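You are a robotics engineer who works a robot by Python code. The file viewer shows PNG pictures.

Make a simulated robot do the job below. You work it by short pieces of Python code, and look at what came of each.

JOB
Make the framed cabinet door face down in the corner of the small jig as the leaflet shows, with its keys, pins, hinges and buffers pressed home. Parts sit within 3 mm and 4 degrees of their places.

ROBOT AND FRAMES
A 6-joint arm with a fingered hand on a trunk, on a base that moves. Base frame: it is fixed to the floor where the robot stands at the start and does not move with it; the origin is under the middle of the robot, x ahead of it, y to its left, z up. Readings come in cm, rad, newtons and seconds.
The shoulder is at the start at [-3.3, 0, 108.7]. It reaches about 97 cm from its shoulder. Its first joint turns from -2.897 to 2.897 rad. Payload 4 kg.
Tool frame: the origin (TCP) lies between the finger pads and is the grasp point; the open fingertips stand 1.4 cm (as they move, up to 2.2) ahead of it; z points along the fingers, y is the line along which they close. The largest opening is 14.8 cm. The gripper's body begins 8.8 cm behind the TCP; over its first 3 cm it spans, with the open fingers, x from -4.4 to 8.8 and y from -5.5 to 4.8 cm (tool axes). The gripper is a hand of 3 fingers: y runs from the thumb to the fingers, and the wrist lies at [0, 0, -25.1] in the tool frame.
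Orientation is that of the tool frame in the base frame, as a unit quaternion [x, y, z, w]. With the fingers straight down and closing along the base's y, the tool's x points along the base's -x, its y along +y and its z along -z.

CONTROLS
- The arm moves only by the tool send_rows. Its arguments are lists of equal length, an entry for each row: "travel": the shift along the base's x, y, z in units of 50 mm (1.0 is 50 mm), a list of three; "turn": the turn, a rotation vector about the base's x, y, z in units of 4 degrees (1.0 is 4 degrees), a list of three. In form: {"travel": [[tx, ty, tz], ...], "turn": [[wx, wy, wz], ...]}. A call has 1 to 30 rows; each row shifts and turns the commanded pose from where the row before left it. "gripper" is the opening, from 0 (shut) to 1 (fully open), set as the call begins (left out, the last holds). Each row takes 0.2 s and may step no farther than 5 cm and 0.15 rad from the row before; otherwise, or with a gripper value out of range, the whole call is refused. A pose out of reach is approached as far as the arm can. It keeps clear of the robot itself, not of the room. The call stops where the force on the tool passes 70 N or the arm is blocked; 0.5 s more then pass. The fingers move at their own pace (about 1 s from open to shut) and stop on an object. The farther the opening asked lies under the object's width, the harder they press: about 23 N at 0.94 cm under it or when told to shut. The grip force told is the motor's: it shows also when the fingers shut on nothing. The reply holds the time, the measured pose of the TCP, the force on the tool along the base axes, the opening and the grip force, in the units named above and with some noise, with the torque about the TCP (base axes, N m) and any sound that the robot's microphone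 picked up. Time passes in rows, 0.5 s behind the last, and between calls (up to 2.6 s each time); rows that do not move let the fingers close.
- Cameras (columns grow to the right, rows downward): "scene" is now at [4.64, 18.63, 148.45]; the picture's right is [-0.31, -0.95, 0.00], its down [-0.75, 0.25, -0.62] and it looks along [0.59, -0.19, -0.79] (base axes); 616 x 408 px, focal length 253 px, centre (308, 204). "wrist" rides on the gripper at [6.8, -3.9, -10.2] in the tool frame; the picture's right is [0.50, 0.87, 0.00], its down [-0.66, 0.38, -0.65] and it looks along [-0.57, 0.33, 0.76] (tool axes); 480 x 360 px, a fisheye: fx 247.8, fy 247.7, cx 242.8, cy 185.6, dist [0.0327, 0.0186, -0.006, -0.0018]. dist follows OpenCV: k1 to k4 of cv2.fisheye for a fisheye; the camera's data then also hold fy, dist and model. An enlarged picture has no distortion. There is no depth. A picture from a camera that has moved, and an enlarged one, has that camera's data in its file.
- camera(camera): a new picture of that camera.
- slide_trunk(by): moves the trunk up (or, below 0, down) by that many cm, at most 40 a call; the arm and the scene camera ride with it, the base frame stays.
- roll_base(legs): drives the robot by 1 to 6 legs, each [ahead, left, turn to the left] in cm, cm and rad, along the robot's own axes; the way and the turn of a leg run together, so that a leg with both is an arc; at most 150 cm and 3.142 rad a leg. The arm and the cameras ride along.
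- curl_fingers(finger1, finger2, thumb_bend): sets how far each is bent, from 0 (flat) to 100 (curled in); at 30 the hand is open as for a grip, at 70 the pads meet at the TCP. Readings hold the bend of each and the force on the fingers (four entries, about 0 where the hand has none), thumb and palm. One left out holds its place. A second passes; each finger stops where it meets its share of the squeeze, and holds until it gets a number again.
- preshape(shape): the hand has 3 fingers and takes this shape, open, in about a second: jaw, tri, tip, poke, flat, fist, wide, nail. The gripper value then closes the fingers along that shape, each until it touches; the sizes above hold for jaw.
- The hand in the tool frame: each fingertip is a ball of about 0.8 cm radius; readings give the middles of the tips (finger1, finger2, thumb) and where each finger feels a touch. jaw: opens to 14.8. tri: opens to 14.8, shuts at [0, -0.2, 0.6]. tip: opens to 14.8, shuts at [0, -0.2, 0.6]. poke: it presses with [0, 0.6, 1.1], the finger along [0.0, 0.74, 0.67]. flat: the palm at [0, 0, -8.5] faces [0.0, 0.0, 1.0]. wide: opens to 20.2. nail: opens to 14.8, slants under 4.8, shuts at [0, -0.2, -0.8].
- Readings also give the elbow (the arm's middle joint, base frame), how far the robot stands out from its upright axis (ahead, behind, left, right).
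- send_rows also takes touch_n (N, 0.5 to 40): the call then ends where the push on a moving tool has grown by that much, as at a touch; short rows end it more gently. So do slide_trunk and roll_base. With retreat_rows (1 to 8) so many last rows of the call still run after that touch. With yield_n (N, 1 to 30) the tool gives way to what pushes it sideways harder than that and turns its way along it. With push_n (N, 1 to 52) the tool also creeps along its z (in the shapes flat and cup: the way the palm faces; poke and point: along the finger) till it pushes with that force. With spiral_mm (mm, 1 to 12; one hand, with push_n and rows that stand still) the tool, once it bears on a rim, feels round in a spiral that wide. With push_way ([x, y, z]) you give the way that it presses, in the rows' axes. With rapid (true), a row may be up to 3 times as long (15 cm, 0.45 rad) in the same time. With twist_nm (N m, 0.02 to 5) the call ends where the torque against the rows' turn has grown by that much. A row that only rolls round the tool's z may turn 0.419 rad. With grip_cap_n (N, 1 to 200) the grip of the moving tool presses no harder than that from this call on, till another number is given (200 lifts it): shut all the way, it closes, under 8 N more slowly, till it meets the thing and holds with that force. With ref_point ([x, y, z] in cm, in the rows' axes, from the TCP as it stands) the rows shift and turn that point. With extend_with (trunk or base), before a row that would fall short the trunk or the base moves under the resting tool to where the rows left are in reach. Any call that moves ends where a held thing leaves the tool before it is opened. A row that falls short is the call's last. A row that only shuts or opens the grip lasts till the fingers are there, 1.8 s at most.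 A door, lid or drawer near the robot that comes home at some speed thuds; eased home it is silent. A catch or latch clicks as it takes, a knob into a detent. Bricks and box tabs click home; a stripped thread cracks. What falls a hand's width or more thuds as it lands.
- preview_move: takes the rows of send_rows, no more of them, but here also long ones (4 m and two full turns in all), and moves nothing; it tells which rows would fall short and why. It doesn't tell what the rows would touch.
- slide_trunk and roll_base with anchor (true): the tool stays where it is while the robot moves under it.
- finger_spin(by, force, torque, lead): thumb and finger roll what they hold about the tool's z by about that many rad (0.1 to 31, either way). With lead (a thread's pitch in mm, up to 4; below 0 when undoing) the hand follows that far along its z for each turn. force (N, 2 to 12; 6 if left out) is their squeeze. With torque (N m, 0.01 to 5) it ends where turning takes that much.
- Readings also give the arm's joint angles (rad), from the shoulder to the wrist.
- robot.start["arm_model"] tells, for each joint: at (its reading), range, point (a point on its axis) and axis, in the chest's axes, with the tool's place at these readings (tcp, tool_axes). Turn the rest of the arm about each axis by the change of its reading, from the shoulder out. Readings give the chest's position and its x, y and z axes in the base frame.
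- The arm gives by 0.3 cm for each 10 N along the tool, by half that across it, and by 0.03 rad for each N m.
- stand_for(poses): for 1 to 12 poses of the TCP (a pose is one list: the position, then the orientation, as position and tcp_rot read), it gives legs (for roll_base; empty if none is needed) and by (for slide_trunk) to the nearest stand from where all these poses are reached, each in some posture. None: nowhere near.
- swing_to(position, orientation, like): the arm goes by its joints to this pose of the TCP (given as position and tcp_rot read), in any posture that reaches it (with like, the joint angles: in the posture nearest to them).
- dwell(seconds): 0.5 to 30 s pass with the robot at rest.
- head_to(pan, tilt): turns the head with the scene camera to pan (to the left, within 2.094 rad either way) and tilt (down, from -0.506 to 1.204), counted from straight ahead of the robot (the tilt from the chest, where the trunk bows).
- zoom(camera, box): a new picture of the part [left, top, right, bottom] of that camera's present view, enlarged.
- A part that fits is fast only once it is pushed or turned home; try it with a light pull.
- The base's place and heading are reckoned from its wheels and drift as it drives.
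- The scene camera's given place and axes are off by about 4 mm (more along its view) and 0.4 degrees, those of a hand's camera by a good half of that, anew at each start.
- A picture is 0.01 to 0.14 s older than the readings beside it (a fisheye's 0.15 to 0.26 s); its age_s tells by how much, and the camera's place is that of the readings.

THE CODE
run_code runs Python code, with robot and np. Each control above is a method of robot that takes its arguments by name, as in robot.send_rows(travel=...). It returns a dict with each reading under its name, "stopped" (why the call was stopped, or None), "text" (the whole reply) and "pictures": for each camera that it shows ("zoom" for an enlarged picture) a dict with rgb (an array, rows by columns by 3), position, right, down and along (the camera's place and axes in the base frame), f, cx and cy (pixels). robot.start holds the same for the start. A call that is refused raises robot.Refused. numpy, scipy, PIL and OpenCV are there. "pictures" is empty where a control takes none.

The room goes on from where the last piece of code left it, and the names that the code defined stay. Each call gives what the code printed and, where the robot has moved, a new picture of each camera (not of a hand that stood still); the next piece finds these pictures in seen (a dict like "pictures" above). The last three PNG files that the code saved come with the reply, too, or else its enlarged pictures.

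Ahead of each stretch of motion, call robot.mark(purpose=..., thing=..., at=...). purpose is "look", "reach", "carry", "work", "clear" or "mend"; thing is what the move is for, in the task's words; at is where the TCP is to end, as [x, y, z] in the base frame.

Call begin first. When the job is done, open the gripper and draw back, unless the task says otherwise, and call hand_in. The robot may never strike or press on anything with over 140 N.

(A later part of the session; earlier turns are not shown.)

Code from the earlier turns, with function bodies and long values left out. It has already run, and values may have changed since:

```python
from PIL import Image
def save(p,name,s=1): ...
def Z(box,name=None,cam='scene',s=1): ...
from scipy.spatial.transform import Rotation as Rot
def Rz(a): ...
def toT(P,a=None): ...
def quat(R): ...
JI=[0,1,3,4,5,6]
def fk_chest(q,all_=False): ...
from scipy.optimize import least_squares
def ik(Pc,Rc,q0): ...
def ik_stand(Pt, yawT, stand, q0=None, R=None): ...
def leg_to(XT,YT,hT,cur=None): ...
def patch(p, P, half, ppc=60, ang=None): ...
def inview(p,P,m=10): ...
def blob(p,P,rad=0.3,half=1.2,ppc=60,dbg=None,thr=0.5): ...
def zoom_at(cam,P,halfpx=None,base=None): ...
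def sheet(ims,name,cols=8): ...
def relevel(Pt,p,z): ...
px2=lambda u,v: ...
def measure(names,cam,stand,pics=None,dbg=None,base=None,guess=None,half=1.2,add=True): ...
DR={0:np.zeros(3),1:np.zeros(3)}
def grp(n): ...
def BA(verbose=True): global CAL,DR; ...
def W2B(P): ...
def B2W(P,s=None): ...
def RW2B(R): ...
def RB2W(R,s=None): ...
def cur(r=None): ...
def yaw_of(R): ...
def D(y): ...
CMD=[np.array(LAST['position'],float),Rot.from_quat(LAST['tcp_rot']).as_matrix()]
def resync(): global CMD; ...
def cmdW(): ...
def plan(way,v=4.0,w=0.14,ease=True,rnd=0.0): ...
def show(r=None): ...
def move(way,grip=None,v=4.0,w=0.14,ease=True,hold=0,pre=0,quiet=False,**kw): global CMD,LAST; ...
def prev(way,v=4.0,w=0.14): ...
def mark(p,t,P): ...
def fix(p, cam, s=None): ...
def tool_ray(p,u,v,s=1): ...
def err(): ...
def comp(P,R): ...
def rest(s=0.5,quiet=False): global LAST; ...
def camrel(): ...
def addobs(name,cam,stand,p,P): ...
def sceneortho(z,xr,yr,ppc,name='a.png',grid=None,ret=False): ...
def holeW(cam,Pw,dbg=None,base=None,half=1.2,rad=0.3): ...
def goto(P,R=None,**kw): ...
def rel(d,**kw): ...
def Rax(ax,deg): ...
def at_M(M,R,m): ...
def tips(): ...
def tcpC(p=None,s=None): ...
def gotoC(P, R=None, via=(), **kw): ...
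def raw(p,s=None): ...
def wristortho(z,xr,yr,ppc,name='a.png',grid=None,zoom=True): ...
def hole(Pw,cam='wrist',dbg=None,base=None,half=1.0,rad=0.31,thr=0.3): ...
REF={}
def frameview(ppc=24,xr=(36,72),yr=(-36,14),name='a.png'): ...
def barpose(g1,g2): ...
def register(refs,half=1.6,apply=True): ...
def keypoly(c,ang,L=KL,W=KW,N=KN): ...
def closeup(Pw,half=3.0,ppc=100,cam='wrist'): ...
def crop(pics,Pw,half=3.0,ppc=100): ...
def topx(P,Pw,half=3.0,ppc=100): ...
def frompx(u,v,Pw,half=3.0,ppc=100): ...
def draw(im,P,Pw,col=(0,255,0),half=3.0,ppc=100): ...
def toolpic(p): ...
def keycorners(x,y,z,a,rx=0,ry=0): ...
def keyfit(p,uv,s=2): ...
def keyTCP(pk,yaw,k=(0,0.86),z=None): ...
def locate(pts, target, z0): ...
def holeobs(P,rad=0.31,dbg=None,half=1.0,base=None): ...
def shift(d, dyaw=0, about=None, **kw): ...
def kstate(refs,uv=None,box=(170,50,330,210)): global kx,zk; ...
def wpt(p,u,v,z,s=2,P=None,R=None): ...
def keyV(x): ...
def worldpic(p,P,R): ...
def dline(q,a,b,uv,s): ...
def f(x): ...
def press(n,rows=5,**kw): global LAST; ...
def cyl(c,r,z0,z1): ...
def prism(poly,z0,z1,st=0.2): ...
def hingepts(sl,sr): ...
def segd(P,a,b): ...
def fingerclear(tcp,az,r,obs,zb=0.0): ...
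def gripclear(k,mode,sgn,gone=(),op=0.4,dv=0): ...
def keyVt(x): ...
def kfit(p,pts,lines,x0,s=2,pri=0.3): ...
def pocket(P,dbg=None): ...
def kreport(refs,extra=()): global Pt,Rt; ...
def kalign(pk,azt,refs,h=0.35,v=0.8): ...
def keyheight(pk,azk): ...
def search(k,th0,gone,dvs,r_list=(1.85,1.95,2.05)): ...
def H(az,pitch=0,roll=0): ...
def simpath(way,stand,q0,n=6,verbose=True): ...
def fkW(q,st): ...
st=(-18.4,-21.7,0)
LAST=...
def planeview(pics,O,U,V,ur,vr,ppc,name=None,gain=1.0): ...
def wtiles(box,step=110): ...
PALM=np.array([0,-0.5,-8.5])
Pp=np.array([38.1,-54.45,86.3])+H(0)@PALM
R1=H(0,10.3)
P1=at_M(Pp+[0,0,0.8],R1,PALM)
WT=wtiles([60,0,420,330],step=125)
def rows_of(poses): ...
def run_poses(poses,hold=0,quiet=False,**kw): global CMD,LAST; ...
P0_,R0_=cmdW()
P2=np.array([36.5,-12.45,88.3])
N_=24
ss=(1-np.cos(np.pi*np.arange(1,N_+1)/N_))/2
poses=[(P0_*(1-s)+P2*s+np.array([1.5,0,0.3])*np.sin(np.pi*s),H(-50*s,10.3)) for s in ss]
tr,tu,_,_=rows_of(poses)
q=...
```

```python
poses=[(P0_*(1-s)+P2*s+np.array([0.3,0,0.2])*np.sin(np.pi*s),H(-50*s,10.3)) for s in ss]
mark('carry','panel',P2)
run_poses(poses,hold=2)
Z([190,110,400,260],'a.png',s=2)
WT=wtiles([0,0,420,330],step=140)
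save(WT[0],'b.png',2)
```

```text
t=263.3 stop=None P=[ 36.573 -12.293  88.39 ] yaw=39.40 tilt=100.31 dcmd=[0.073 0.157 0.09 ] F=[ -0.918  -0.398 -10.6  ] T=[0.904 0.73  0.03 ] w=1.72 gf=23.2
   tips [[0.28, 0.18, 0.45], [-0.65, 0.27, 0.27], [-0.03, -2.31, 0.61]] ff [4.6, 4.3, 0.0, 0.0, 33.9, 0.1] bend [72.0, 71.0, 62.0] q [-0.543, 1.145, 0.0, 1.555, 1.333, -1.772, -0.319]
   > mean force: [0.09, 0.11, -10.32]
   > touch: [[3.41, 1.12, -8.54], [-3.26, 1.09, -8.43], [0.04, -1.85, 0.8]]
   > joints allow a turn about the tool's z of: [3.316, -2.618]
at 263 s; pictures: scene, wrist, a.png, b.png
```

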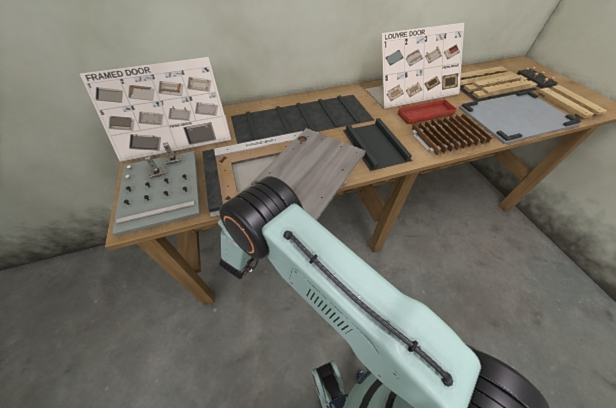

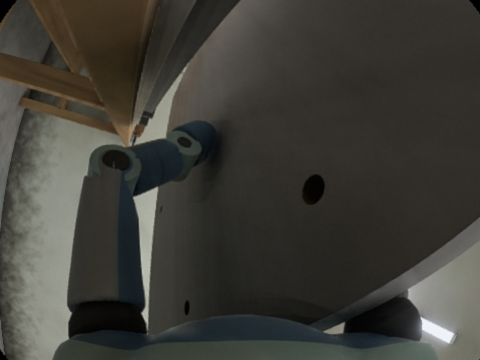

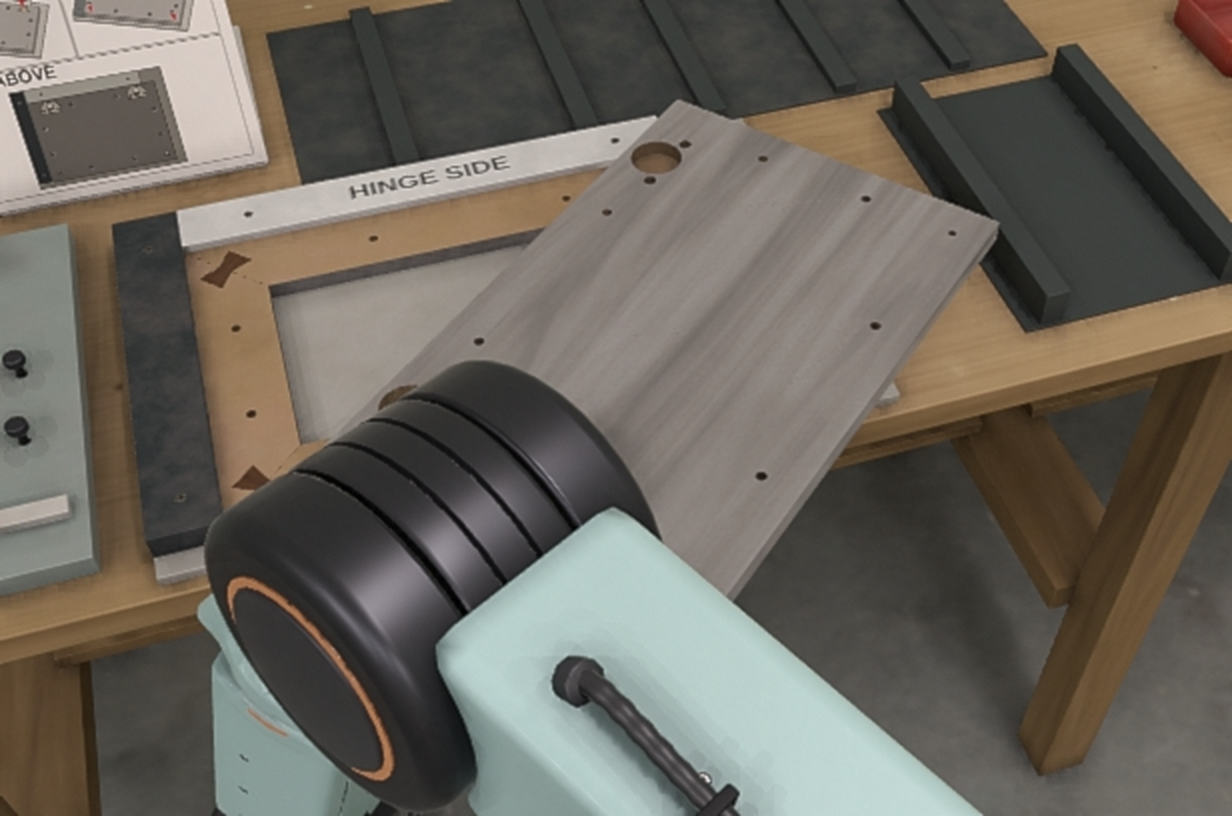

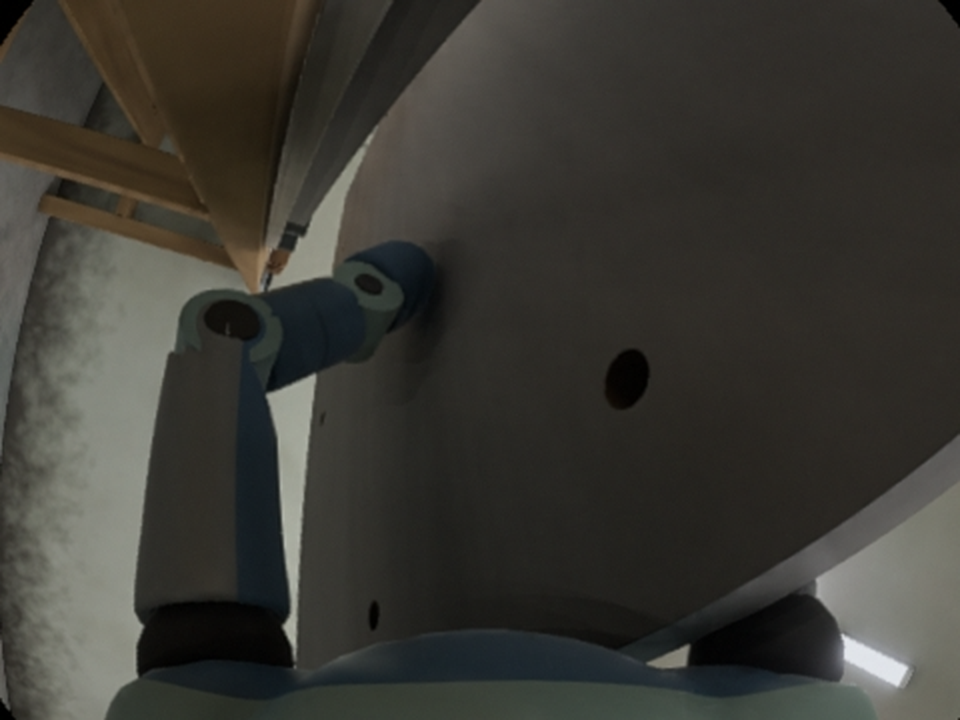

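```python
PL={'pA1':(17.3,4.01),'pA2':(17.3,-4.01),'pAb':(17.3,-10.43),'pH1':(7.025,10.09),'pH2':(-7.025,10.09),'pF1':(7.025,-10.09),'pF2':(-7.025,-10.09),'pB1':(-17.3,4.01),'pB2':(-17.3,-4.01),'pBb':(-17.3,-10.43),'pd1':(15.78,9.45),'pd2':(11.27,9.45),'pd3':(-11.27,9.45),'pd4':(-15.78,9.45)}
def prad(k): return 0.4 if k[1]=='d' else (0.25 if k[-1]=='b' else 0.31)
def panelR(x): return Rz(np.radians(x[3]))@Rax([0,1,0],-x[4])@Rax([1,0,0],x[5])
def panelpt(x,uv,w=0): return np.array(x[:3])+panelR(x)@np.array([uv[0],uv[1],w])
def panelpose(x0,keys=None,flat=True,prior=None,half=1.5):
    b=robot.camera(camera='scene')['pictures']['scene'];cam=B2W(np.array(raw(b)['position'])*0+np.array(b['position']))
    o=toT(np.array(fix(b,'scene')['position']));obs=[]
    for k in keys or PL:
        h=hole(panelpt(x0,PL[k]),'scene',base=b,half=half,rad=prad(k))
        if h is not None: obs.append((k,(h-o)/np.linalg.norm(h-o)))
    x0=np.array(x0,float);idx=[0,1,3] if flat else list(range(6))
    while True:
        def f(y):
            x=x0.copy();x[idx]=y
            r=[np.cross(panelpt(x,PL[k])-o,d) for k,d in obs]
            return np.r_[np.concatenate(r),prior(x) if prior else []]
        s=least_squares(f,x0[idx]);e=np.linalg.norm(s.fun[:3*len(obs)].reshape(-1,3),axis=1)
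        if e.max()>0.15 and len(obs)>4: print('drop',obs.pop(e.argmax())[0],e.max())
        else: break
    x=x0.copy();x[idx]=s.x
    print('panel',np.round(x,2),{k:round(float(v),2) for (k,_),v in zip(obs,e)})
    return x
tp=tips();print(tp)
zt=tp[2][2]+0.5+1.5
xp=panelpose([43.7,-20.9,zt,-50,0,0],keys=['pA1','pA2','pAb','pH1','pH2','pF1','pF2','pd1','pd2'],flat=False,prior=lambda x:[0.5*(panelpt(x,(-10.2,0))[2]-zt)],half=2.0)
for nm,uv in dict(FL=(19.75,12.6),FR=(19.75,-12.6),NL=(-19.75,12.6),NR=(-19.75,-12.6)).items(): print(nm,panelpt(xp,uv,-1.5))
im=planeview(WT,[0,-25,0],[0,0,1],[1,0,0],(92,74),(46,30),50,None,gain=1.6);Image.fromarray(im.transpose(1,0,2)[:,::-1]).save('b.png');print(B2W(WT[0]['position']))
sceneortho(85.0,(38,76),(-66,-20),25,'a.png',grid=2)
```

```text
[[ 37.051 -12.428  88.647]
 [ 36.214 -12.876  88.705]
 [ 37.197 -13.092  86.227]]
panel [ 44.13 -20.9   88.28 -50.19   0.73  -0.2 ] {'pA1': 0.01, 'pA2': 0.01, 'pAb': 0.03, 'pH1': 0.01, 'pH2': 0.03, 'pF1': 0.03, 'pF2': 0.01, 'pd1': 0.02, 'pd2': 0.02}
FL [ 66.463 -28.022  86.984]
FR [ 47.103 -44.154  87.072]
NL [41.178  2.32  86.482]
NR [ 21.818 -13.811  86.571]
[35.238 -0.335 82.59 ]
at 263 s; pictures: b.png, a.png
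```

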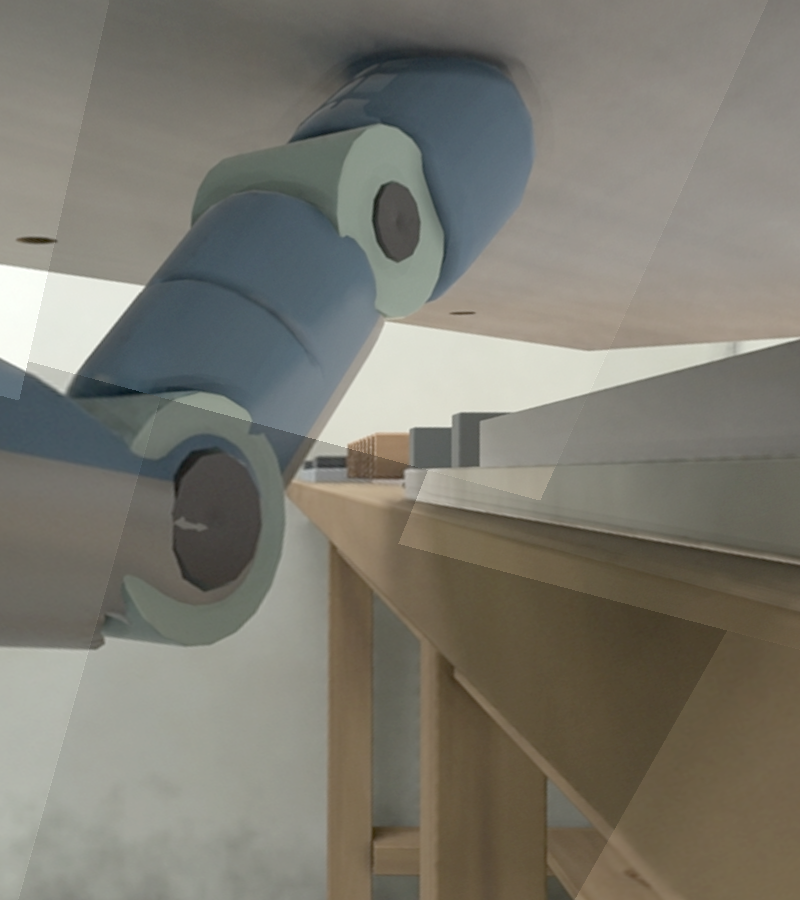

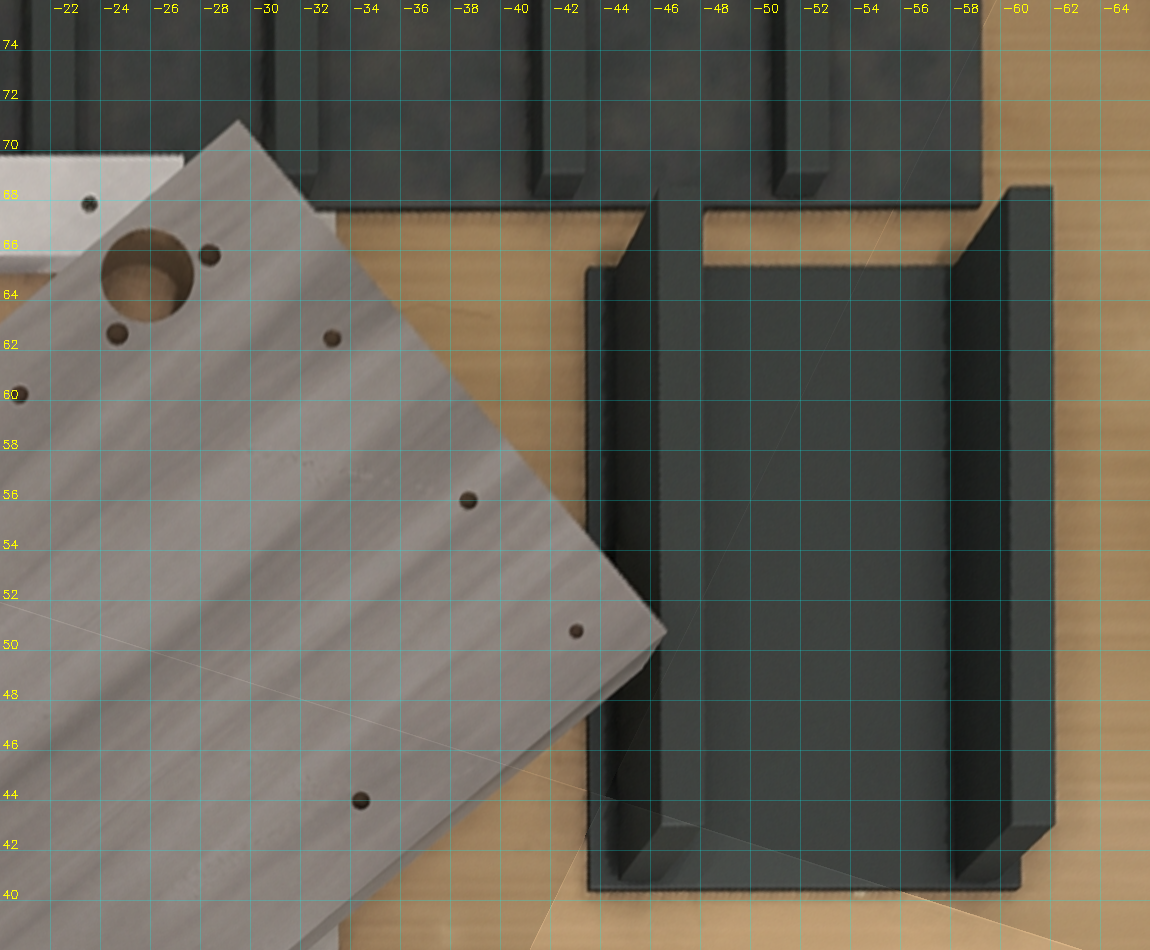

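```python
TH=np.array([0,-1.8,0.7]);P0_,R0_=cmdW();M0=P0_+R0_@TH
M1=M0+[-0.1,-1.1,-2.3];M2=M0+[-0.1,-1.1,-2.75];M3=M0+[-0.1,-1.1,-3.1]
key=[(M0,10.3),(M0+[-0.02,-0.2,-0.2],10.25),(M0+[-0.05,-0.6,-0.7],10.1),(M0+[-0.08,-0.95,-1.3],9.9),(M0+[-0.1,-1.1,-1.85],9.6),(M1,9.4),(M1+[0,0,-0.2],9.1),(M1+[0,0,-0.33],8.7),(M2,8.2),(M2+[0,0,-0.1],7.5),(M2+[0,0,-0.18],6.7),(M2+[0,0,-0.25],5.8),(M2+[0,0,-0.3],5.0),(M3,4.5)]
poses=[(at_M(M,H(-50,p),TH),H(-50,p)) for M,p in key[1:]]
mark('carry','panel',poses[-1][0])
run_poses(poses,hold=5)
WT=wtiles([60,0,420,330],step=140)
im=planeview(WT,[0,-25,0],[0,0,1],[1,0,0],(92,74),(46,30),50,None,gain=1.6);Image.fromarray(im.transpose(1,0,2)[:,::-1]).save('b.png');print(B2W(WT[0]['position']))
xp=panelpose([44.05,-22,85.45,-50,0,0],keys=['pA1','pA2','pAb','pH1','pH2','pF1','pF2','pd1','pd2'],flat=False,prior=lambda x:[0.5*(panelpt(x,(-3,0))[2]-85.45)],half=1.5)
Z([190,110,400,260],'a.png',s=2)
```

```text
t=267.0 stop=None P=[ 36.627 -13.529  85.69 ] yaw=39.50 tilt=96.60 dcmd=[0.117 0.152 0.396] F=[ 0.556  0.176 -0.8  ] T=[ 0.087  0.062 -0.05 ] w=1.62 gf=23.4
   tips [[0.29, 0.4, 0.4], [-0.63, 0.33, 0.33], [0.05, -2.11, 0.62]] ff [0.0, 0.0, 0.1, 0.0, 23.3, 0.0] bend [72.0, 71.0, 63.0] q [-0.525, 1.168, 0.0, 1.557, 1.344, -1.709, -0.291]
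   > mean force: [0.44, 0.43, -0.55]
   > touch: [-, -, [0.02, -1.58, 0.6]]
   > joints allow a turn about the tool's z of: [3.316, -2.618]
[34.939 -1.24  80.38 ]
panel [ 44.09 -22.09  85.43 -50.19  -0.07  -0.06] {'pA1': 0.01, 'pA2': 0.01, 'pAb': 0.02, 'pH1': 0.01, 'pF1': 0.01, 'pF2': 0.01, 'pd1': 0.01, 'pd2': 0.01}
at 267 s; pictures: scene, wrist, b.png, a.png
```

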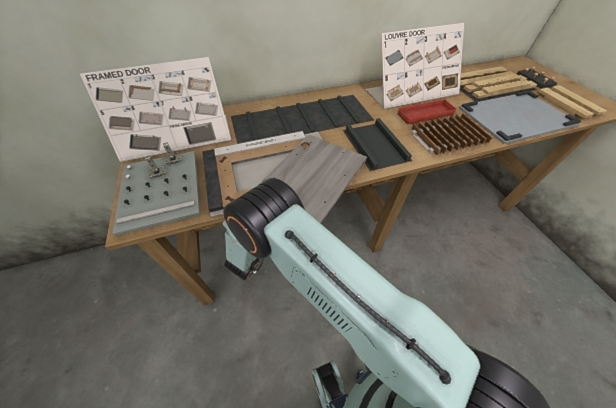

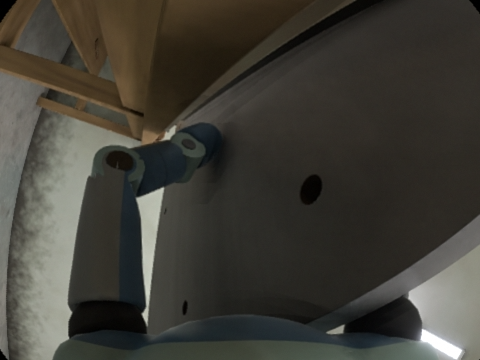

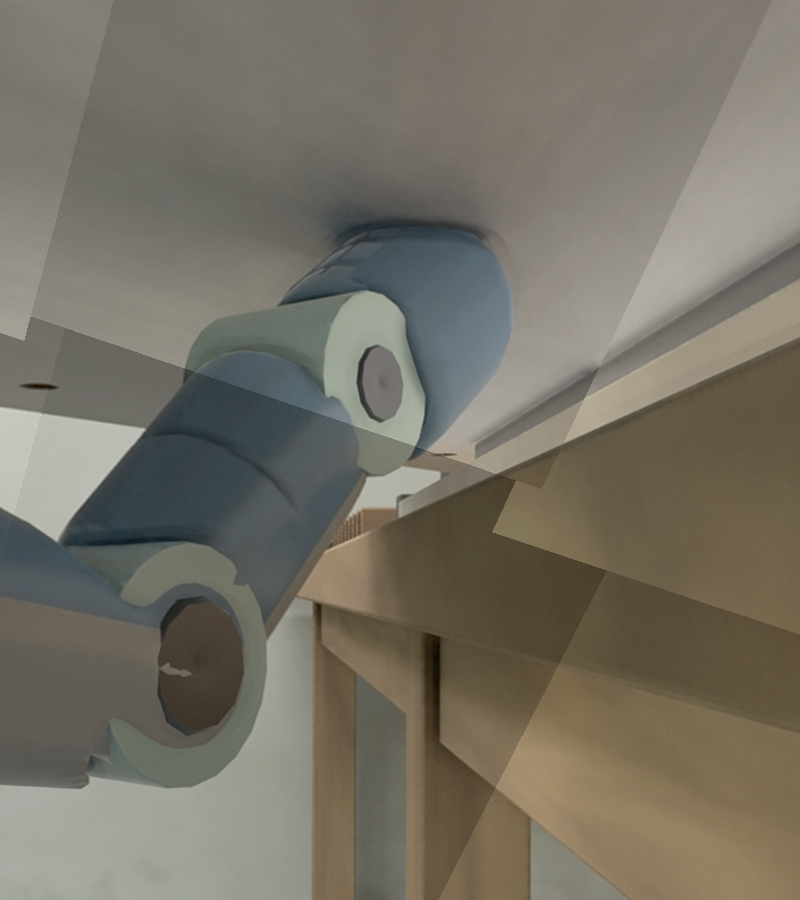

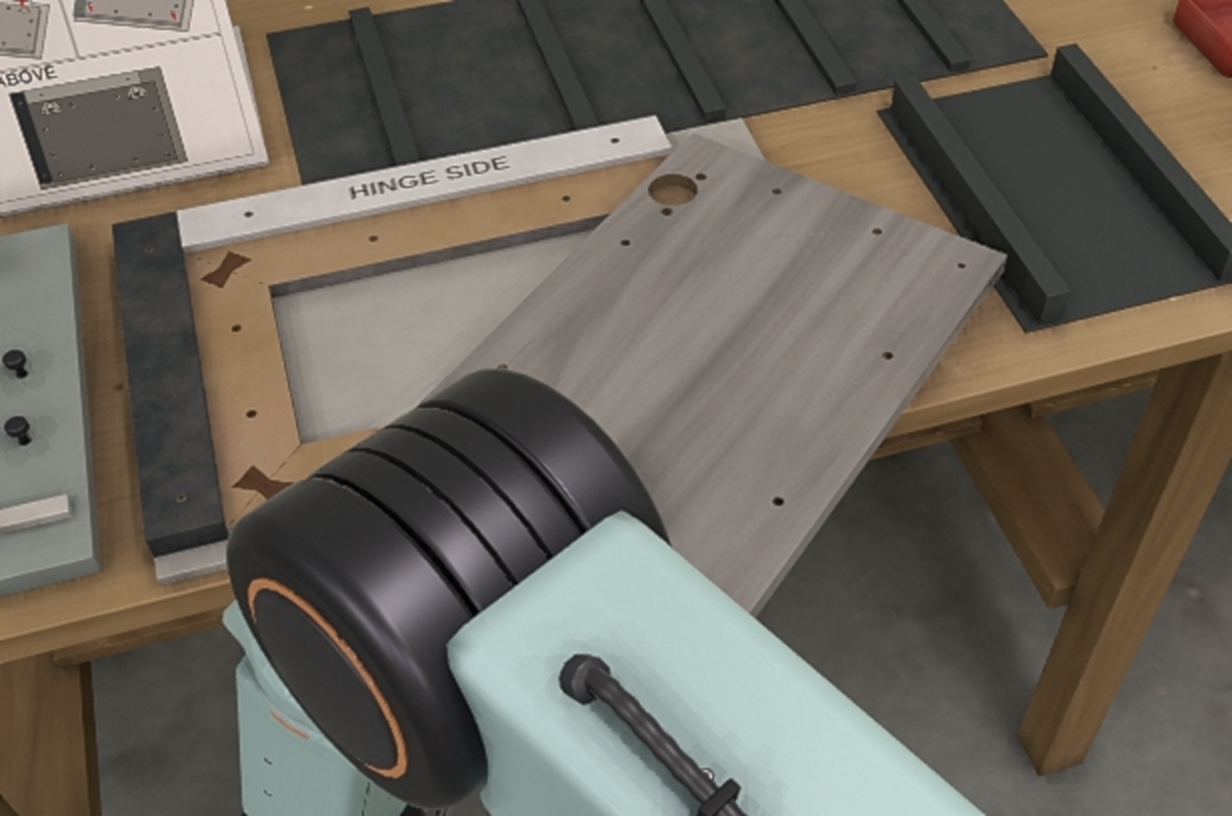

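```python
P0_,R0_=cmdW();u_=np.array([np.cos(np.radians(-50)),np.sin(np.radians(-50)),0])
Pa=P0_+[0,0,0.2];Pb=Pa-11.8*u_+[0,0,0.1];Pc_=Pa-14*u_+[-1,0,4];Pd=np.array([24,-4,101.])
mark('clear','panel',Pd)
move([(P0_+[-0.1,0,0.1],None)],grip=4.6/14.8,hold=3,quiet=False)
move([(Pa-2*u_,None),(Pb,None)],v=2.0)
xp=panelpose([44.05,-22,85.43,-50.2,0,0],keys=['pA1','pA2','pAb','pH1','pH2','pF1','pF2','pd1','pd2','pBb','pB2'],half=1.5)
```

```text
t=268.7 stop=None P=[ 36.427 -13.461  85.41 ] yaw=41.07 tilt=94.86 dcmd=[0.017 0.221 0.016] F=[-0.528 -0.491  0.4  ] T=[ 0.002  0.01  -0.04 ] w=4.54 gf=0.1
   tips [[2.66, 1.45, 0.63], [-2.76, 1.63, 0.58], [0.08, -3.03, 0.58]] ff [0.0, 0.1, 0.1, 0.0, 0.0, 0.0] bend [57.0, 58.0, 58.0] q [-0.529, 1.152, 0.0, 1.573, 1.356, -1.681, -0.29]
   > mean force: [0.17, -0.19, -0.02]
   > joints allow a turn about the tool's z of: [3.142, -2.618]
t=270.6 stop=None P=[29.008 -4.625 85.6  ] yaw=40.05 tilt=94.64 dcmd=[0.082 0.017 0.006] F=[-0.677 -0.25  -0.2  ] T=[ 0.019 -0.005  0.   ] w=4.57 gf=0.1
   tips [[2.66, 1.45, 0.63], [-2.76, 1.63, 0.58], [0.08, -3.03, 0.58]] ff [0.0, 0.0, 0.1, 0.1, 0.0, 0.1] bend [57.0, 58.0, 58.0] q [-0.749, 1.168, 0.0, 1.578, 1.566, -1.77, -0.278]
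   > joints allow a turn about the tool's z of: [3.142, -2.618]
panel [ 44.06 -22.09  85.43 -50.1    0.     0.  ] {'pA1': 0.02, 'pA2': 0.01, 'pAb': 0.03, 'pH1': 0.02, 'pH2': 0.01, 'pF1': 0.02, 'pF2': 0.02, 'pd1': 0.02, 'pd2': 0.02, 'pBb': 0.05, 'pB2': 0.01}
at 271 s; pictures: scene, wrist, 1470_zoom.png, 1471_zoom.png, 1472_zoom.png
```

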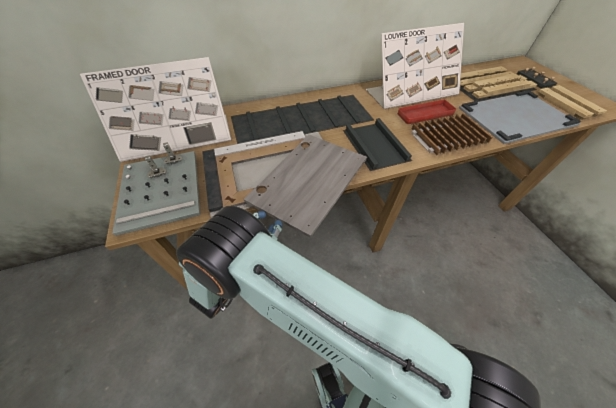

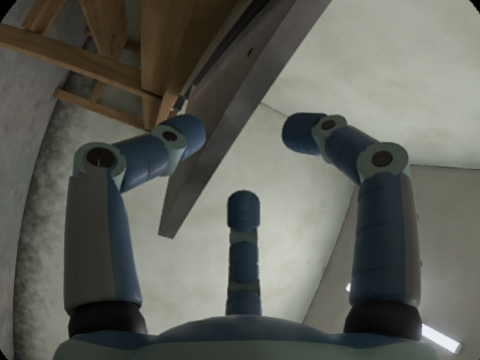

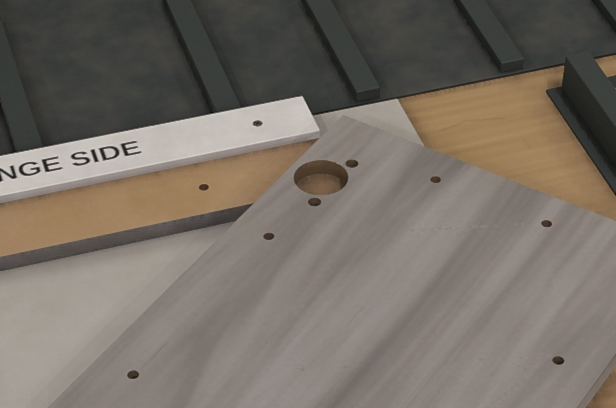

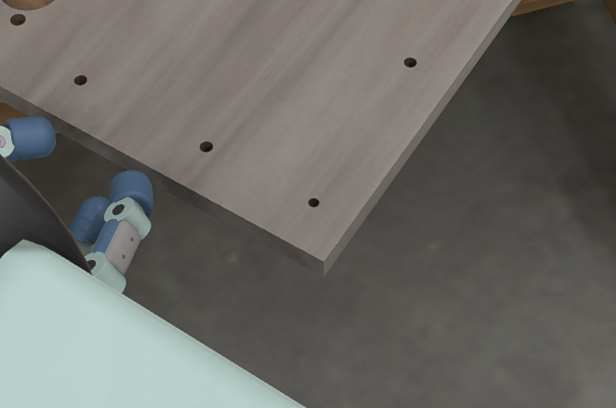

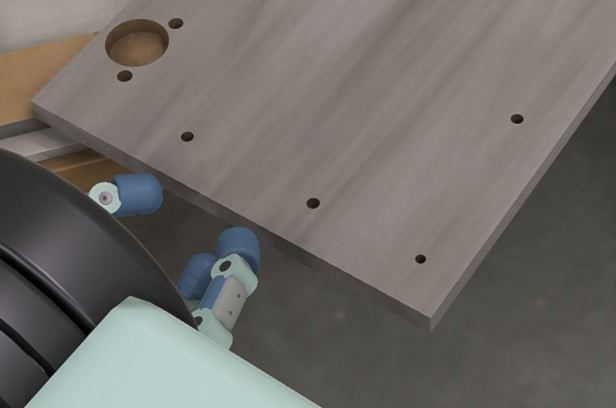

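```python
qa,e=ik_stand([24,-4,103],0,st,q0=LAST['joint angles'],R=H(-45,-20));print(qa,e)
qb,e=ik_stand([10.5,-33.5,99],0,st,q0=[0.4,0,0,2.0,0,1.0,-1.6],R=D(-45));print(qb,e)
for f_ in np.linspace(0,1,11):
    P,R,pts=fkW(qa*(1-f_)+qb*f_,st);print(np.round(P,1),np.round(R[:,2],2),np.round(pts[2],1),np.round(pts[4],1))
prev([([27.5,-3,87],H(-50,2)),([24,-4,103],H(-45,-20))])
```

```text
[-0.887  0.447  0.     2.021  1.769 -1.431 -0.563] 1.846906494510163e-14
[ 0.391 -0.069  0.     2.27   0.086  0.793 -1.232] 1.2036009870681687e-13
[ 24.  -4. 103.] [ 0.66 -0.66 -0.34] [ -4.   -6.4 138.4] [  7.3  12.7 111.6]
[ 29.4  -5.3 102.3] [ 0.74 -0.54 -0.41] [ -3.2  -9.2 139.2] [ 10.9   8.1 112.6]
[ 33.5  -6.8 102. ] [ 0.79 -0.4  -0.47] [ -3.  -12.  140.1] [ 13.8   3.2 113.8]
[ 36.2  -8.5 101.9] [ 0.81 -0.27 -0.52] [ -3.3 -14.6 141. ] [ 15.9  -1.8 114.9]
[ 37.3 -10.6 101.6] [ 0.8  -0.14 -0.58] [ -4.1 -16.9 141.8] [ 17.2  -7.  116.1]
[ 36.7 -13.2 101.1] [ 0.76 -0.04 -0.65] [ -5.3 -18.9 142.6] [ 17.7 -12.1 117.4]
[ 34.5 -16.4 100.3] [ 0.68  0.03 -0.74] [ -6.8 -20.5 143.4] [ 17.5 -17.1 118.7]
[ 30.6 -20.2  99.3] [ 0.56  0.06 -0.83] [ -8.5 -21.6 144.1] [ 16.6 -21.8 120. ]
[ 25.2 -24.5  98.5] [ 0.4   0.07 -0.91] [-10.4 -22.2 144.7] [ 15.1 -26.2 121.4]
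[ 18.5 -29.1  98.3] [ 0.22  0.04 -0.98] [-12.4 -22.4 145.2] [ 13.  -30.1 122.7]
[ 10.5 -33.5  99. ] [-0. -0. -1.] [-14.2 -22.  145.6] [ 10.5 -33.5 124.1]
6 every row is in reach
fingertips at the last pose, as now bent (base frame): [[27.4, 3.1, 104.2], [24.6, -1.5, 104.3], [24.6, 1.7, 99.9]]
at 271 s; pictures: scene, wrist
```

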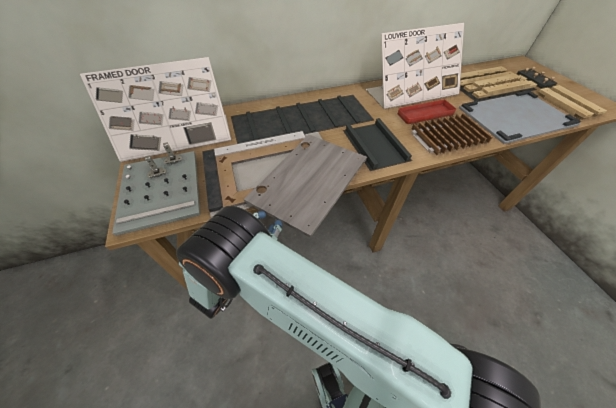

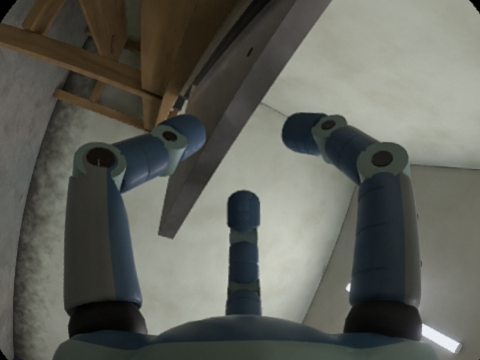

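```python
mark('clear','panel',[24,-4,100])
move([([27.8,-3.2,87],H(-50,2)),([24,-4,100],H(-45,-20))],quiet=True)
Pg=np.array([10.0,-35,97]);Rg=D(-45)
qb,e=ik_stand(Pg,0,st,q0=[0.4,0,0,2.0,0,1.0,-1.6],R=Rg)
mark('reach','panel',[43.3,-5.3,97])
LAST=robot.swing_to(position=[float(v) for v in W2B(Pg)],orientation=[float(v) for v in Rot.from_matrix(RW2B(Rg)).as_quat()],like=[float(v) for v in qb])
resync();show()
x,y,h=LAST['robot x, y, heading'];print(B2W([x,y,0]))
lg=leg_to(15.6,7.6,0);print(lg)
LAST=robot.roll_base(legs=[lg]);show()
STAND=4;DR[4]=DR[2].copy();resync()
LAST=robot.preshape(shape='poke');show();resync()
```

```text
t=275.2 stop=None P=[  9.924 -35.012  97.   ] yaw=-45.12 tilt=0.23 dcmd=[0. 0. 0.] F=[ 0.537 -0.334  0.5  ] T=[ 0.005 -0.022  0.   ] w=4.57 gf=0.1
   tips [[2.66, 1.45, 0.63], [-2.76, 1.63, 0.58], [0.08, -3.03, 0.58]] ff [0.1, 0.0, 0.0, 0.0, 0.0, 0.0] bend [57.0, 58.0, 58.0] q [0.442, -0.007, 0.0, 2.269, 0.108, 0.735, -1.302]
[-18.732 -21.03    0.   ]
[33.57707788923177, 29.314200343888846, 0.006874119767240144]
t=278.7 stop=None P=[43.763 -5.395 96.99 ] yaw=-44.65 tilt=0.26 dcmd=[33.839 29.617 -0.01 ] F=[-0.839 -0.93   0.2  ] T=[-0.019 -0.037  0.   ] w=4.57 gf=0.1
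   tips [[2.66, 1.45, 0.63], [-2.76, 1.63, 0.58], [0.08, -3.03, 0.58]] ff [0.1, 0.0, 0.0, 0.1, 0.0, 0.0] bend [57.0, 58.0, 58.0] q [0.44, -0.007, 0.0, 2.272, 0.106, 0.731, -1.297]
t=280.3 stop=None P=[44.216 -5.126 96.99 ] yaw=-44.67 tilt=0.26 dcmd=[ 0.019 -0.005  0.   ] F=[0.042 0.607 1.   ] T=[ 0.    0.   -0.05] w=0.01 gf=0.0
   tips [[1.51, 0.86, -2.94], [-1.52, 0.81, -2.87], [-0.04, 0.54, 0.46]] ff [0.0, 0.0, 0.0, 0.0, 0.0, 0.1] bend [78.0, 78.0, 95.0] q [0.44, -0.007, 0.0, 2.272, 0.106, 0.731, -1.297]
at 280 s; pictures: scene, wrist
```

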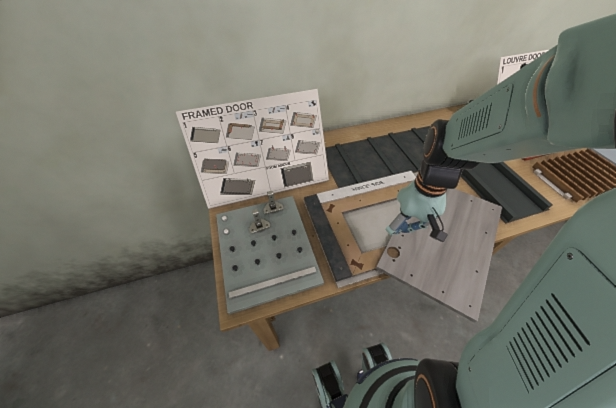

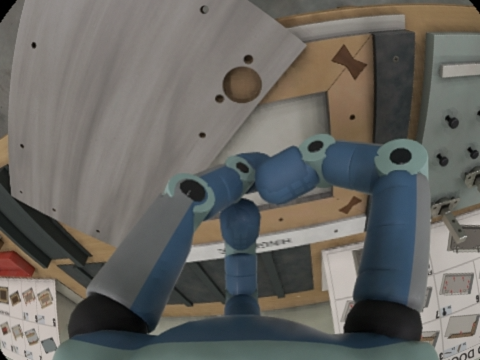

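```python
refs={k:REF[k] for k in ['Ha','La','Lb','wsL','wsR']}
xp0=np.array([44.06,-22.09,85.43,-50.1,0,0])
refs.update({k:panelpt(xp0,PL[k]) for k in ['pB1','pB2','pBb','pF1','pF2','pAb','pA2']})
register(refs);register(refs);print(DR[4],cur()[0],tcpC()[0])
xp=panelpose(xp0,keys=['pA2','pAb','pF1','pF2','pd3','pd4','pBb','pB1','pB2'])
CUPL=(-13.525,10.3)
print(panelpt(xp,CUPL))
rest(0.5)
obs=[holeobs(panelpt(xp,PL[k]),rad=prad(k)) for k in ['pd3','pd4','pB1','pH2']]+[holeobs(REF['Lb'])]
obs=[o for o in obs if o is not None];print(len(obs))
Pt,Rt=locate(obs,None,0);print(Pt,cur()[0])
wristortho(85.43,(38,49),(-11,0),70,'a.png',grid=1)
Z([370,170,470,260],'b.png',s=2)
```

```text
reg -0.07815942664764361 [-0.384  0.311] scale 1.001283280909012 {'Ha': (0.05, 0.0), 'La': (0.04, -0.0), 'Lb': (0.04, -0.01), 'wsL': (0.02, 0.07), 'wsR': (0.03, 0.05), 'pB1': (-0.03, 0.03), 'pB2': (-0.04, 0.01), 'pBb': (-0.02, -0.05), 'pF1': (-0.01, -0.03), 'pF2': (-0.03, -0.02), 'pAb': (-0.05, -0.02), 'pA2': (-0.01, -0.04)}
reg -0.00025758223920548334 [-0. -0.] scale 1.0012877504877735 {'Ha': (0.05, 0.0), 'La': (0.04, -0.0), 'Lb': (0.04, -0.0), 'wsL': (0.01, 0.07), 'wsR': (0.03, 0.05), 'pB1': (-0.02, 0.03), 'pB2': (-0.04, 0.01), 'pBb': (-0.02, -0.05), 'pF1': (-0.02, -0.03), 'pF2': (-0.03, -0.02), 'pAb': (-0.05, -0.01), 'pA2': (-0.01, -0.04)}
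[-0.84   0.987 -0.002] [43.824 -4.876 96.99 ] [43.846 -4.791 96.954]
panel [ 44.03 -22.09  85.43 -50.09   0.     0.  ] {'pA2': 0.03, 'pAb': 0.02, 'pF1': 0.02, 'pF2': 0.01, 'pd3': 0.03, 'pd4': 0.03, 'pBb': 0.04, 'pB1': 0.03, 'pB2': 0.01}
[43.254 -5.109 85.43 ]
t=280.8 stop=None P=[43.824 -4.876 96.99 ] yaw=-44.75 tilt=0.26 dcmd=[0. 0. 0.] F=[-0.396  0.918  0.7  ] T=[0.014 0.017 0.   ] w=0.01 gf=0.0
   tips [[1.56, 0.83, -3.45], [-1.6, 0.99, -3.16], [0.06, 0.03, 0.55]] ff [0.0, 0.0, 0.0, 0.1, 0.0, 0.0] bend [78.0, 78.0, 90.0] q [0.44, -0.007, 0.0, 2.272, 0.106, 0.731, -1.297]
   > mean force: [0.22, -0.2, -0.48]
5
locate dP [ 0.246 -0.436  0.147] dyaw 0.13 res mrad 1.5
[44.091 -5.226 97.1  ] [43.824 -4.876 96.99 ]
at 281 s; pictures: scene, wrist, a.png, b.png
```

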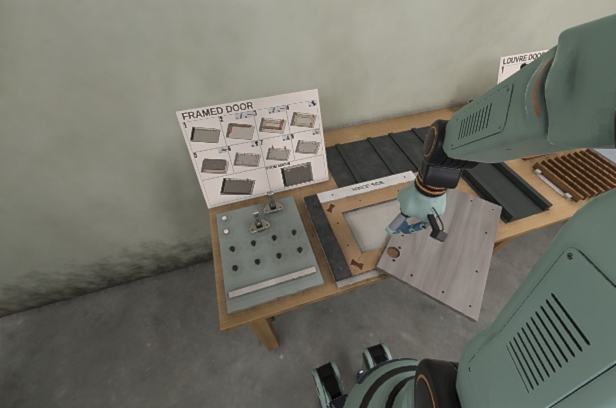

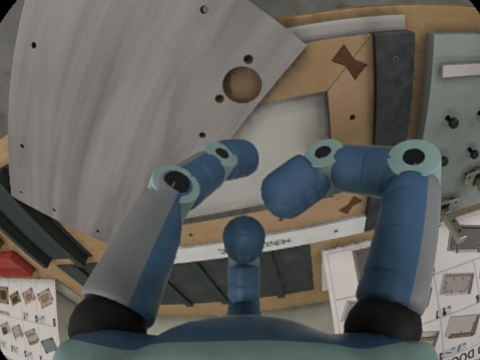

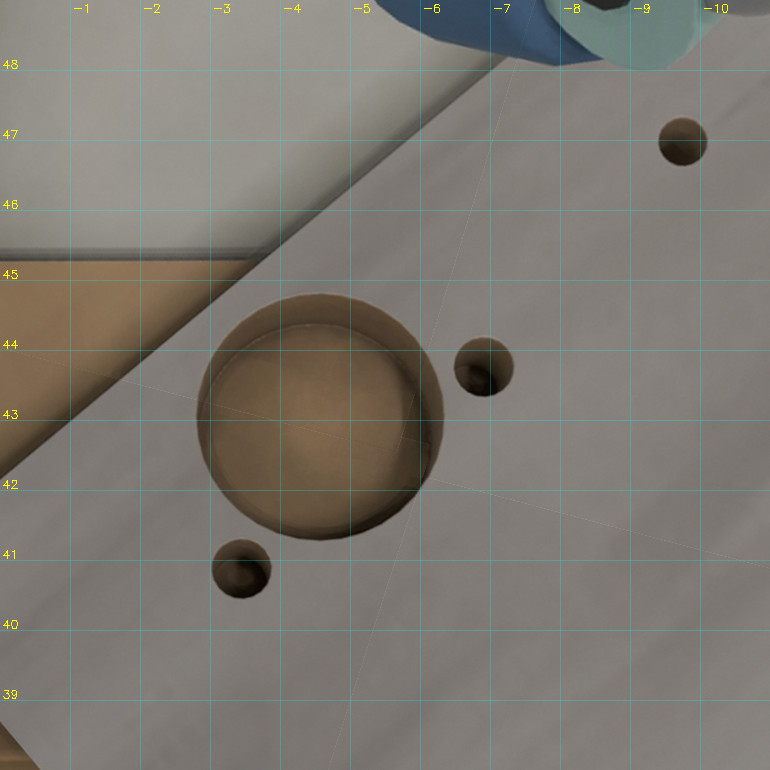

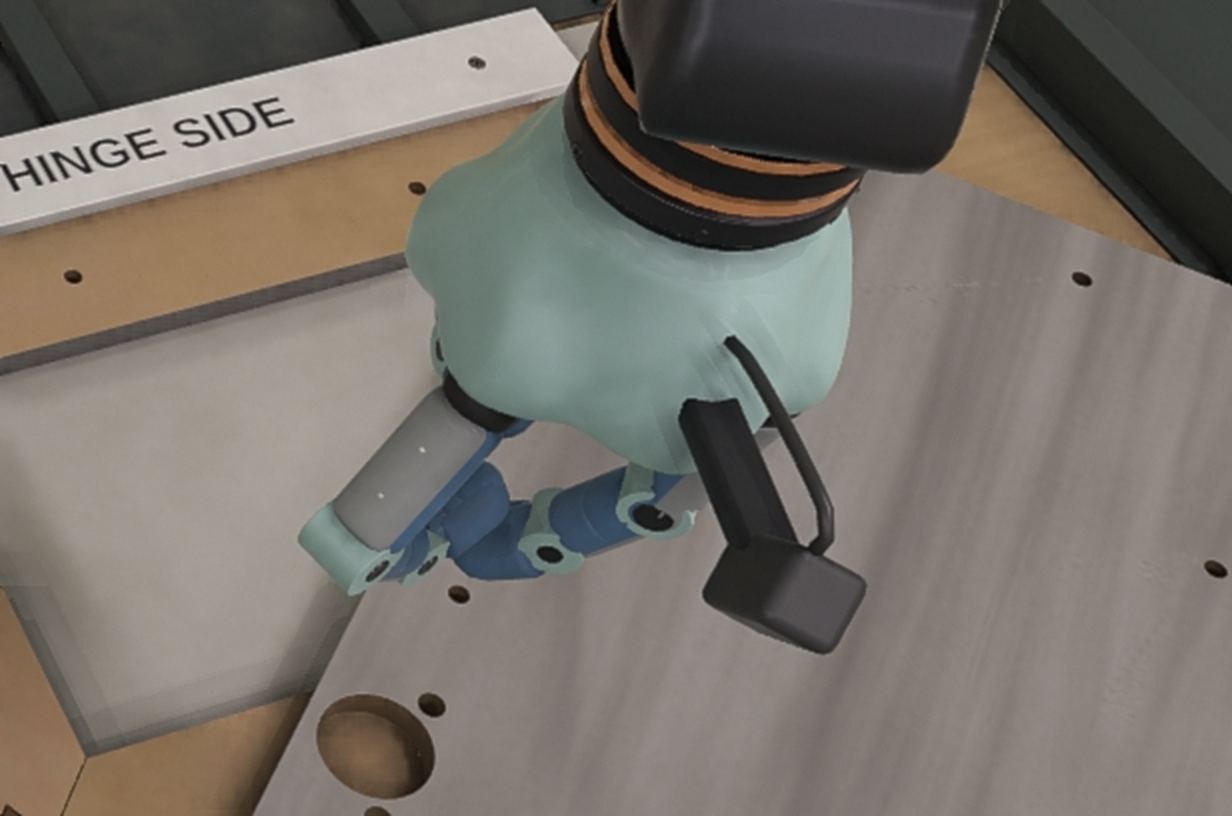

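```python
def trail(path,rho,x0=(44.03,-22.09,-50.09),verbose=True):
    C=np.array(x0[:2]);ph=np.radians(x0[2]);cl=np.array(CUPL)
    R2=lambda a:np.array([[np.cos(a),-np.sin(a)],[np.sin(a),np.cos(a)]])
    for tgt in path:
        cup=C+R2(ph)@cl;n=200;dv=(np.array(tgt)-cup)/n;gap=9
        for i in range(n):
            r=R2(ph)@cl;rp=np.array([-r[1],r[0]])
            f=np.linalg.solve(np.eye(2)+np.outer(rp,rp)/rho**2,dv);C=C+f;ph+=rp@f/rho**2
            l=R2(-ph)@(np.array([66.35,-27.4])-C)
            gap=min(gap,max(l[1]-12.6,l[0]-19.75))
        cs=[np.round(C+R2(ph)@np.array(c_),1) for c_ in ((19.75,12.6),(19.75,-12.6),(-19.75,12.6),(-19.75,-12.6))]
        if verbose: print(tgt,np.round(C,1),round(np.degrees(ph),1),'fence gap %.2f'%gap,'FL,FR,NL,NR',*cs)
for rho in (10,14):
    print(rho);trail([(48,-5),(55,-4.6),(61,-3.6),(63.5,-1.5),(64.05,1.9)],rho)
    trail([(48,-4),(55,-2),(61,0),(63.5,1),(64.05,1.9)],rho)
```

```text
10
(48, -5) [ 45.3 -21.8] -61.9 fence gap 1.13 FL,FR,NL,NR [ 65.7 -33.3] [ 43.5 -45.1] [47.1  1.6] [ 24.9 -10.3]
(55, -4.6) [ 47.7 -19.9] -78.3 fence gap 3.36 FL,FR,NL,NR [ 64.  -36.7] [ 39.3 -41.8] [56.  2.] [31.3 -3.2]
(61, -3.6) [ 50.8 -17.2] -89.8 fence gap 2.95 FL,FR,NL,NR [ 63.4 -36.9] [ 38.2 -37. ] [63.3  2.6] [38.1  2.5]
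(63.5, -1.5) [ 52.9 -14.8] -91.5 fence gap 1.21 FL,FR,NL,NR [ 64.9 -34.8] [ 39.8 -34.2] [66.   4.7] [40.8  5.3]
(64.05, 1.9) [ 54.4 -12.1] -87.5 fence gap -1.29 FL,FR,NL,NR [ 67.8 -31.2] [ 42.6 -32.3] [66.1  8.2] [40.9  7.1]
(48, -4) [ 45.3 -20.8] -61.8 fence gap 1.13 FL,FR,NL,NR [ 65.8 -32.2] [ 43.6 -44.2] [47.1  2.6] [24.9 -9.3]
(55, -2) [ 48.  -17.5] -77.0 fence gap 2.81 FL,FR,NL,NR [ 64.7 -33.9] [ 40.1 -39.6] [55.8  4.6] [31.3 -1.1]
(61, 0) [ 51.3 -13.9] -87.6 fence gap 1.89 FL,FR,NL,NR [ 64.7 -33.1] [ 39.5 -34.2] [63.   6.3] [37.9  5.3]
(63.5, 1) [ 52.9 -12.3] -91.1 fence gap 1.10 FL,FR,NL,NR [ 65.2 -32.3] [ 40.  -31.8] [65.9  7.2] [40.7  7.7]
(64.05, 1.9) [ 53.6 -11.5] -90.8 fence gap 0.41 FL,FR,NL,NR [ 65.9 -31.4] [ 40.7 -31.1] [66.4  8.1] [41.2  8.4]
14
(48, -5) [ 46.  -21.9] -59.6 fence gap 1.12 FL,FR,NL,NR [ 66.8 -32.5] [ 45.1 -45.3] [46.8  1.5] [ 25.1 -11.2]
(55, -4.6) [ 49.1 -20.5] -73.0 fence gap 1.91 FL,FR,NL,NR [ 66.9 -35.8] [ 42.8 -43.1] [55.4  2. ] [31.3 -5.3]
(61, -3.6) [ 52.4 -18.3] -83.0 fence gap 0.13 FL,FR,NL,NR [ 67.3 -36.4] [ 42.3 -39.4] [62.5  2.9] [37.5 -0.2]
(63.5, -1.5) [ 54.4 -15.8] -85.1 fence gap -1.66 FL,FR,NL,NR [ 68.6 -34.5] [ 43.5 -36.6] [65.3  4.9] [40.2  2.8]
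(64.05, 1.9) [ 55.6 -12.8] -82.6 fence gap -3.82 FL,FR,NL,NR [ 70.6 -30.8] [ 45.7 -34.1] [65.5  8.4] [40.5  5.1]
(48, -4) [ 46.  -20.9] -59.5 fence gap 1.12 FL,FR,NL,NR [ 66.9 -31.5] [ 45.1 -44.3] [46.8  2.5] [ 25.1 -10.3]
(55, -2) [ 49.3 -18. ] -72.3 fence gap 0.77 FL,FR,NL,NR [ 67.3 -33. ] [ 43.3 -40.7] [55.3  4.6] [31.3 -3.1]
(61, 0) [ 52.8 -14.9] -81.6 fence gap -1.02 FL,FR,NL,NR [ 68.2 -32.6] [ 43.2 -36.3] [62.4  6.5] [37.4  2.8]
(63.5, 1) [ 54.4 -13.4] -84.9 fence gap -2.00 FL,FR,NL,NR [ 68.8 -31.9] [ 43.7 -34.2] [65.2  7.4] [40.1  5.2]
(64.05, 1.9) [ 55.  -12.5] -84.9 fence gap -2.64 FL,FR,NL,NR [ 69.3 -31. ] [ 44.2 -33.3] [65.8  8.3] [40.7  6. ]
at 281 s; pictures: none, as the robot has not moved
```

```python
OFF=np.array([0.25,-0.33,0.1])
resync()
Pin=np.array([43.6,-4.95,85.85])-OFF
mark('reach','panel',Pin)
move([(Pin+[0,0,3],D(-45)),(Pin+[0,0,1.3],None)],quiet=True,v=3.5)
move([(Pin,None)],v=0.5,touch_n=2.5,ease=False)
save(robot.camera(camera='wrist')['pictures']['wrist'],'a.png',2)
```

```text
t=283.4 stop=stopped in row 3: the force on the tool changed by as much as was asked; the commanded pose now lies on the row's line, as far along as the tool got P=[43.38  -4.625 85.9  ] yaw=-44.75 tilt=0.26 dcmd=[ 0.03  -0.005  0.15 ] F=[ 1.334 -0.013  0.4  ] T=[-0.073 -0.003 -0.02 ] w=0.01 gf=0.0
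   tips [[1.56, 0.83, -3.45], [-1.6, 0.99, -3.16], [-0.03, 0.03, 0.61]] ff [0.1, 0.0, 0.0, 0.1, 0.5, 0.1] bend [78.0, 78.0, 90.0] q [0.415, 0.255, 0.0, 2.365, 0.185, 0.379, -1.367]
   > touch: [-, -, [-0.06, 0.26, 1.49]]
   > joints allow a turn about the tool's z of: [4.363, -1.571]
   > stopped in row 3: the force on the tool changed by as much as was asked; the commanded pose now lies on the row's line, as far along as the tool got
at 283 s; pictures: scene, wrist, a.png
```

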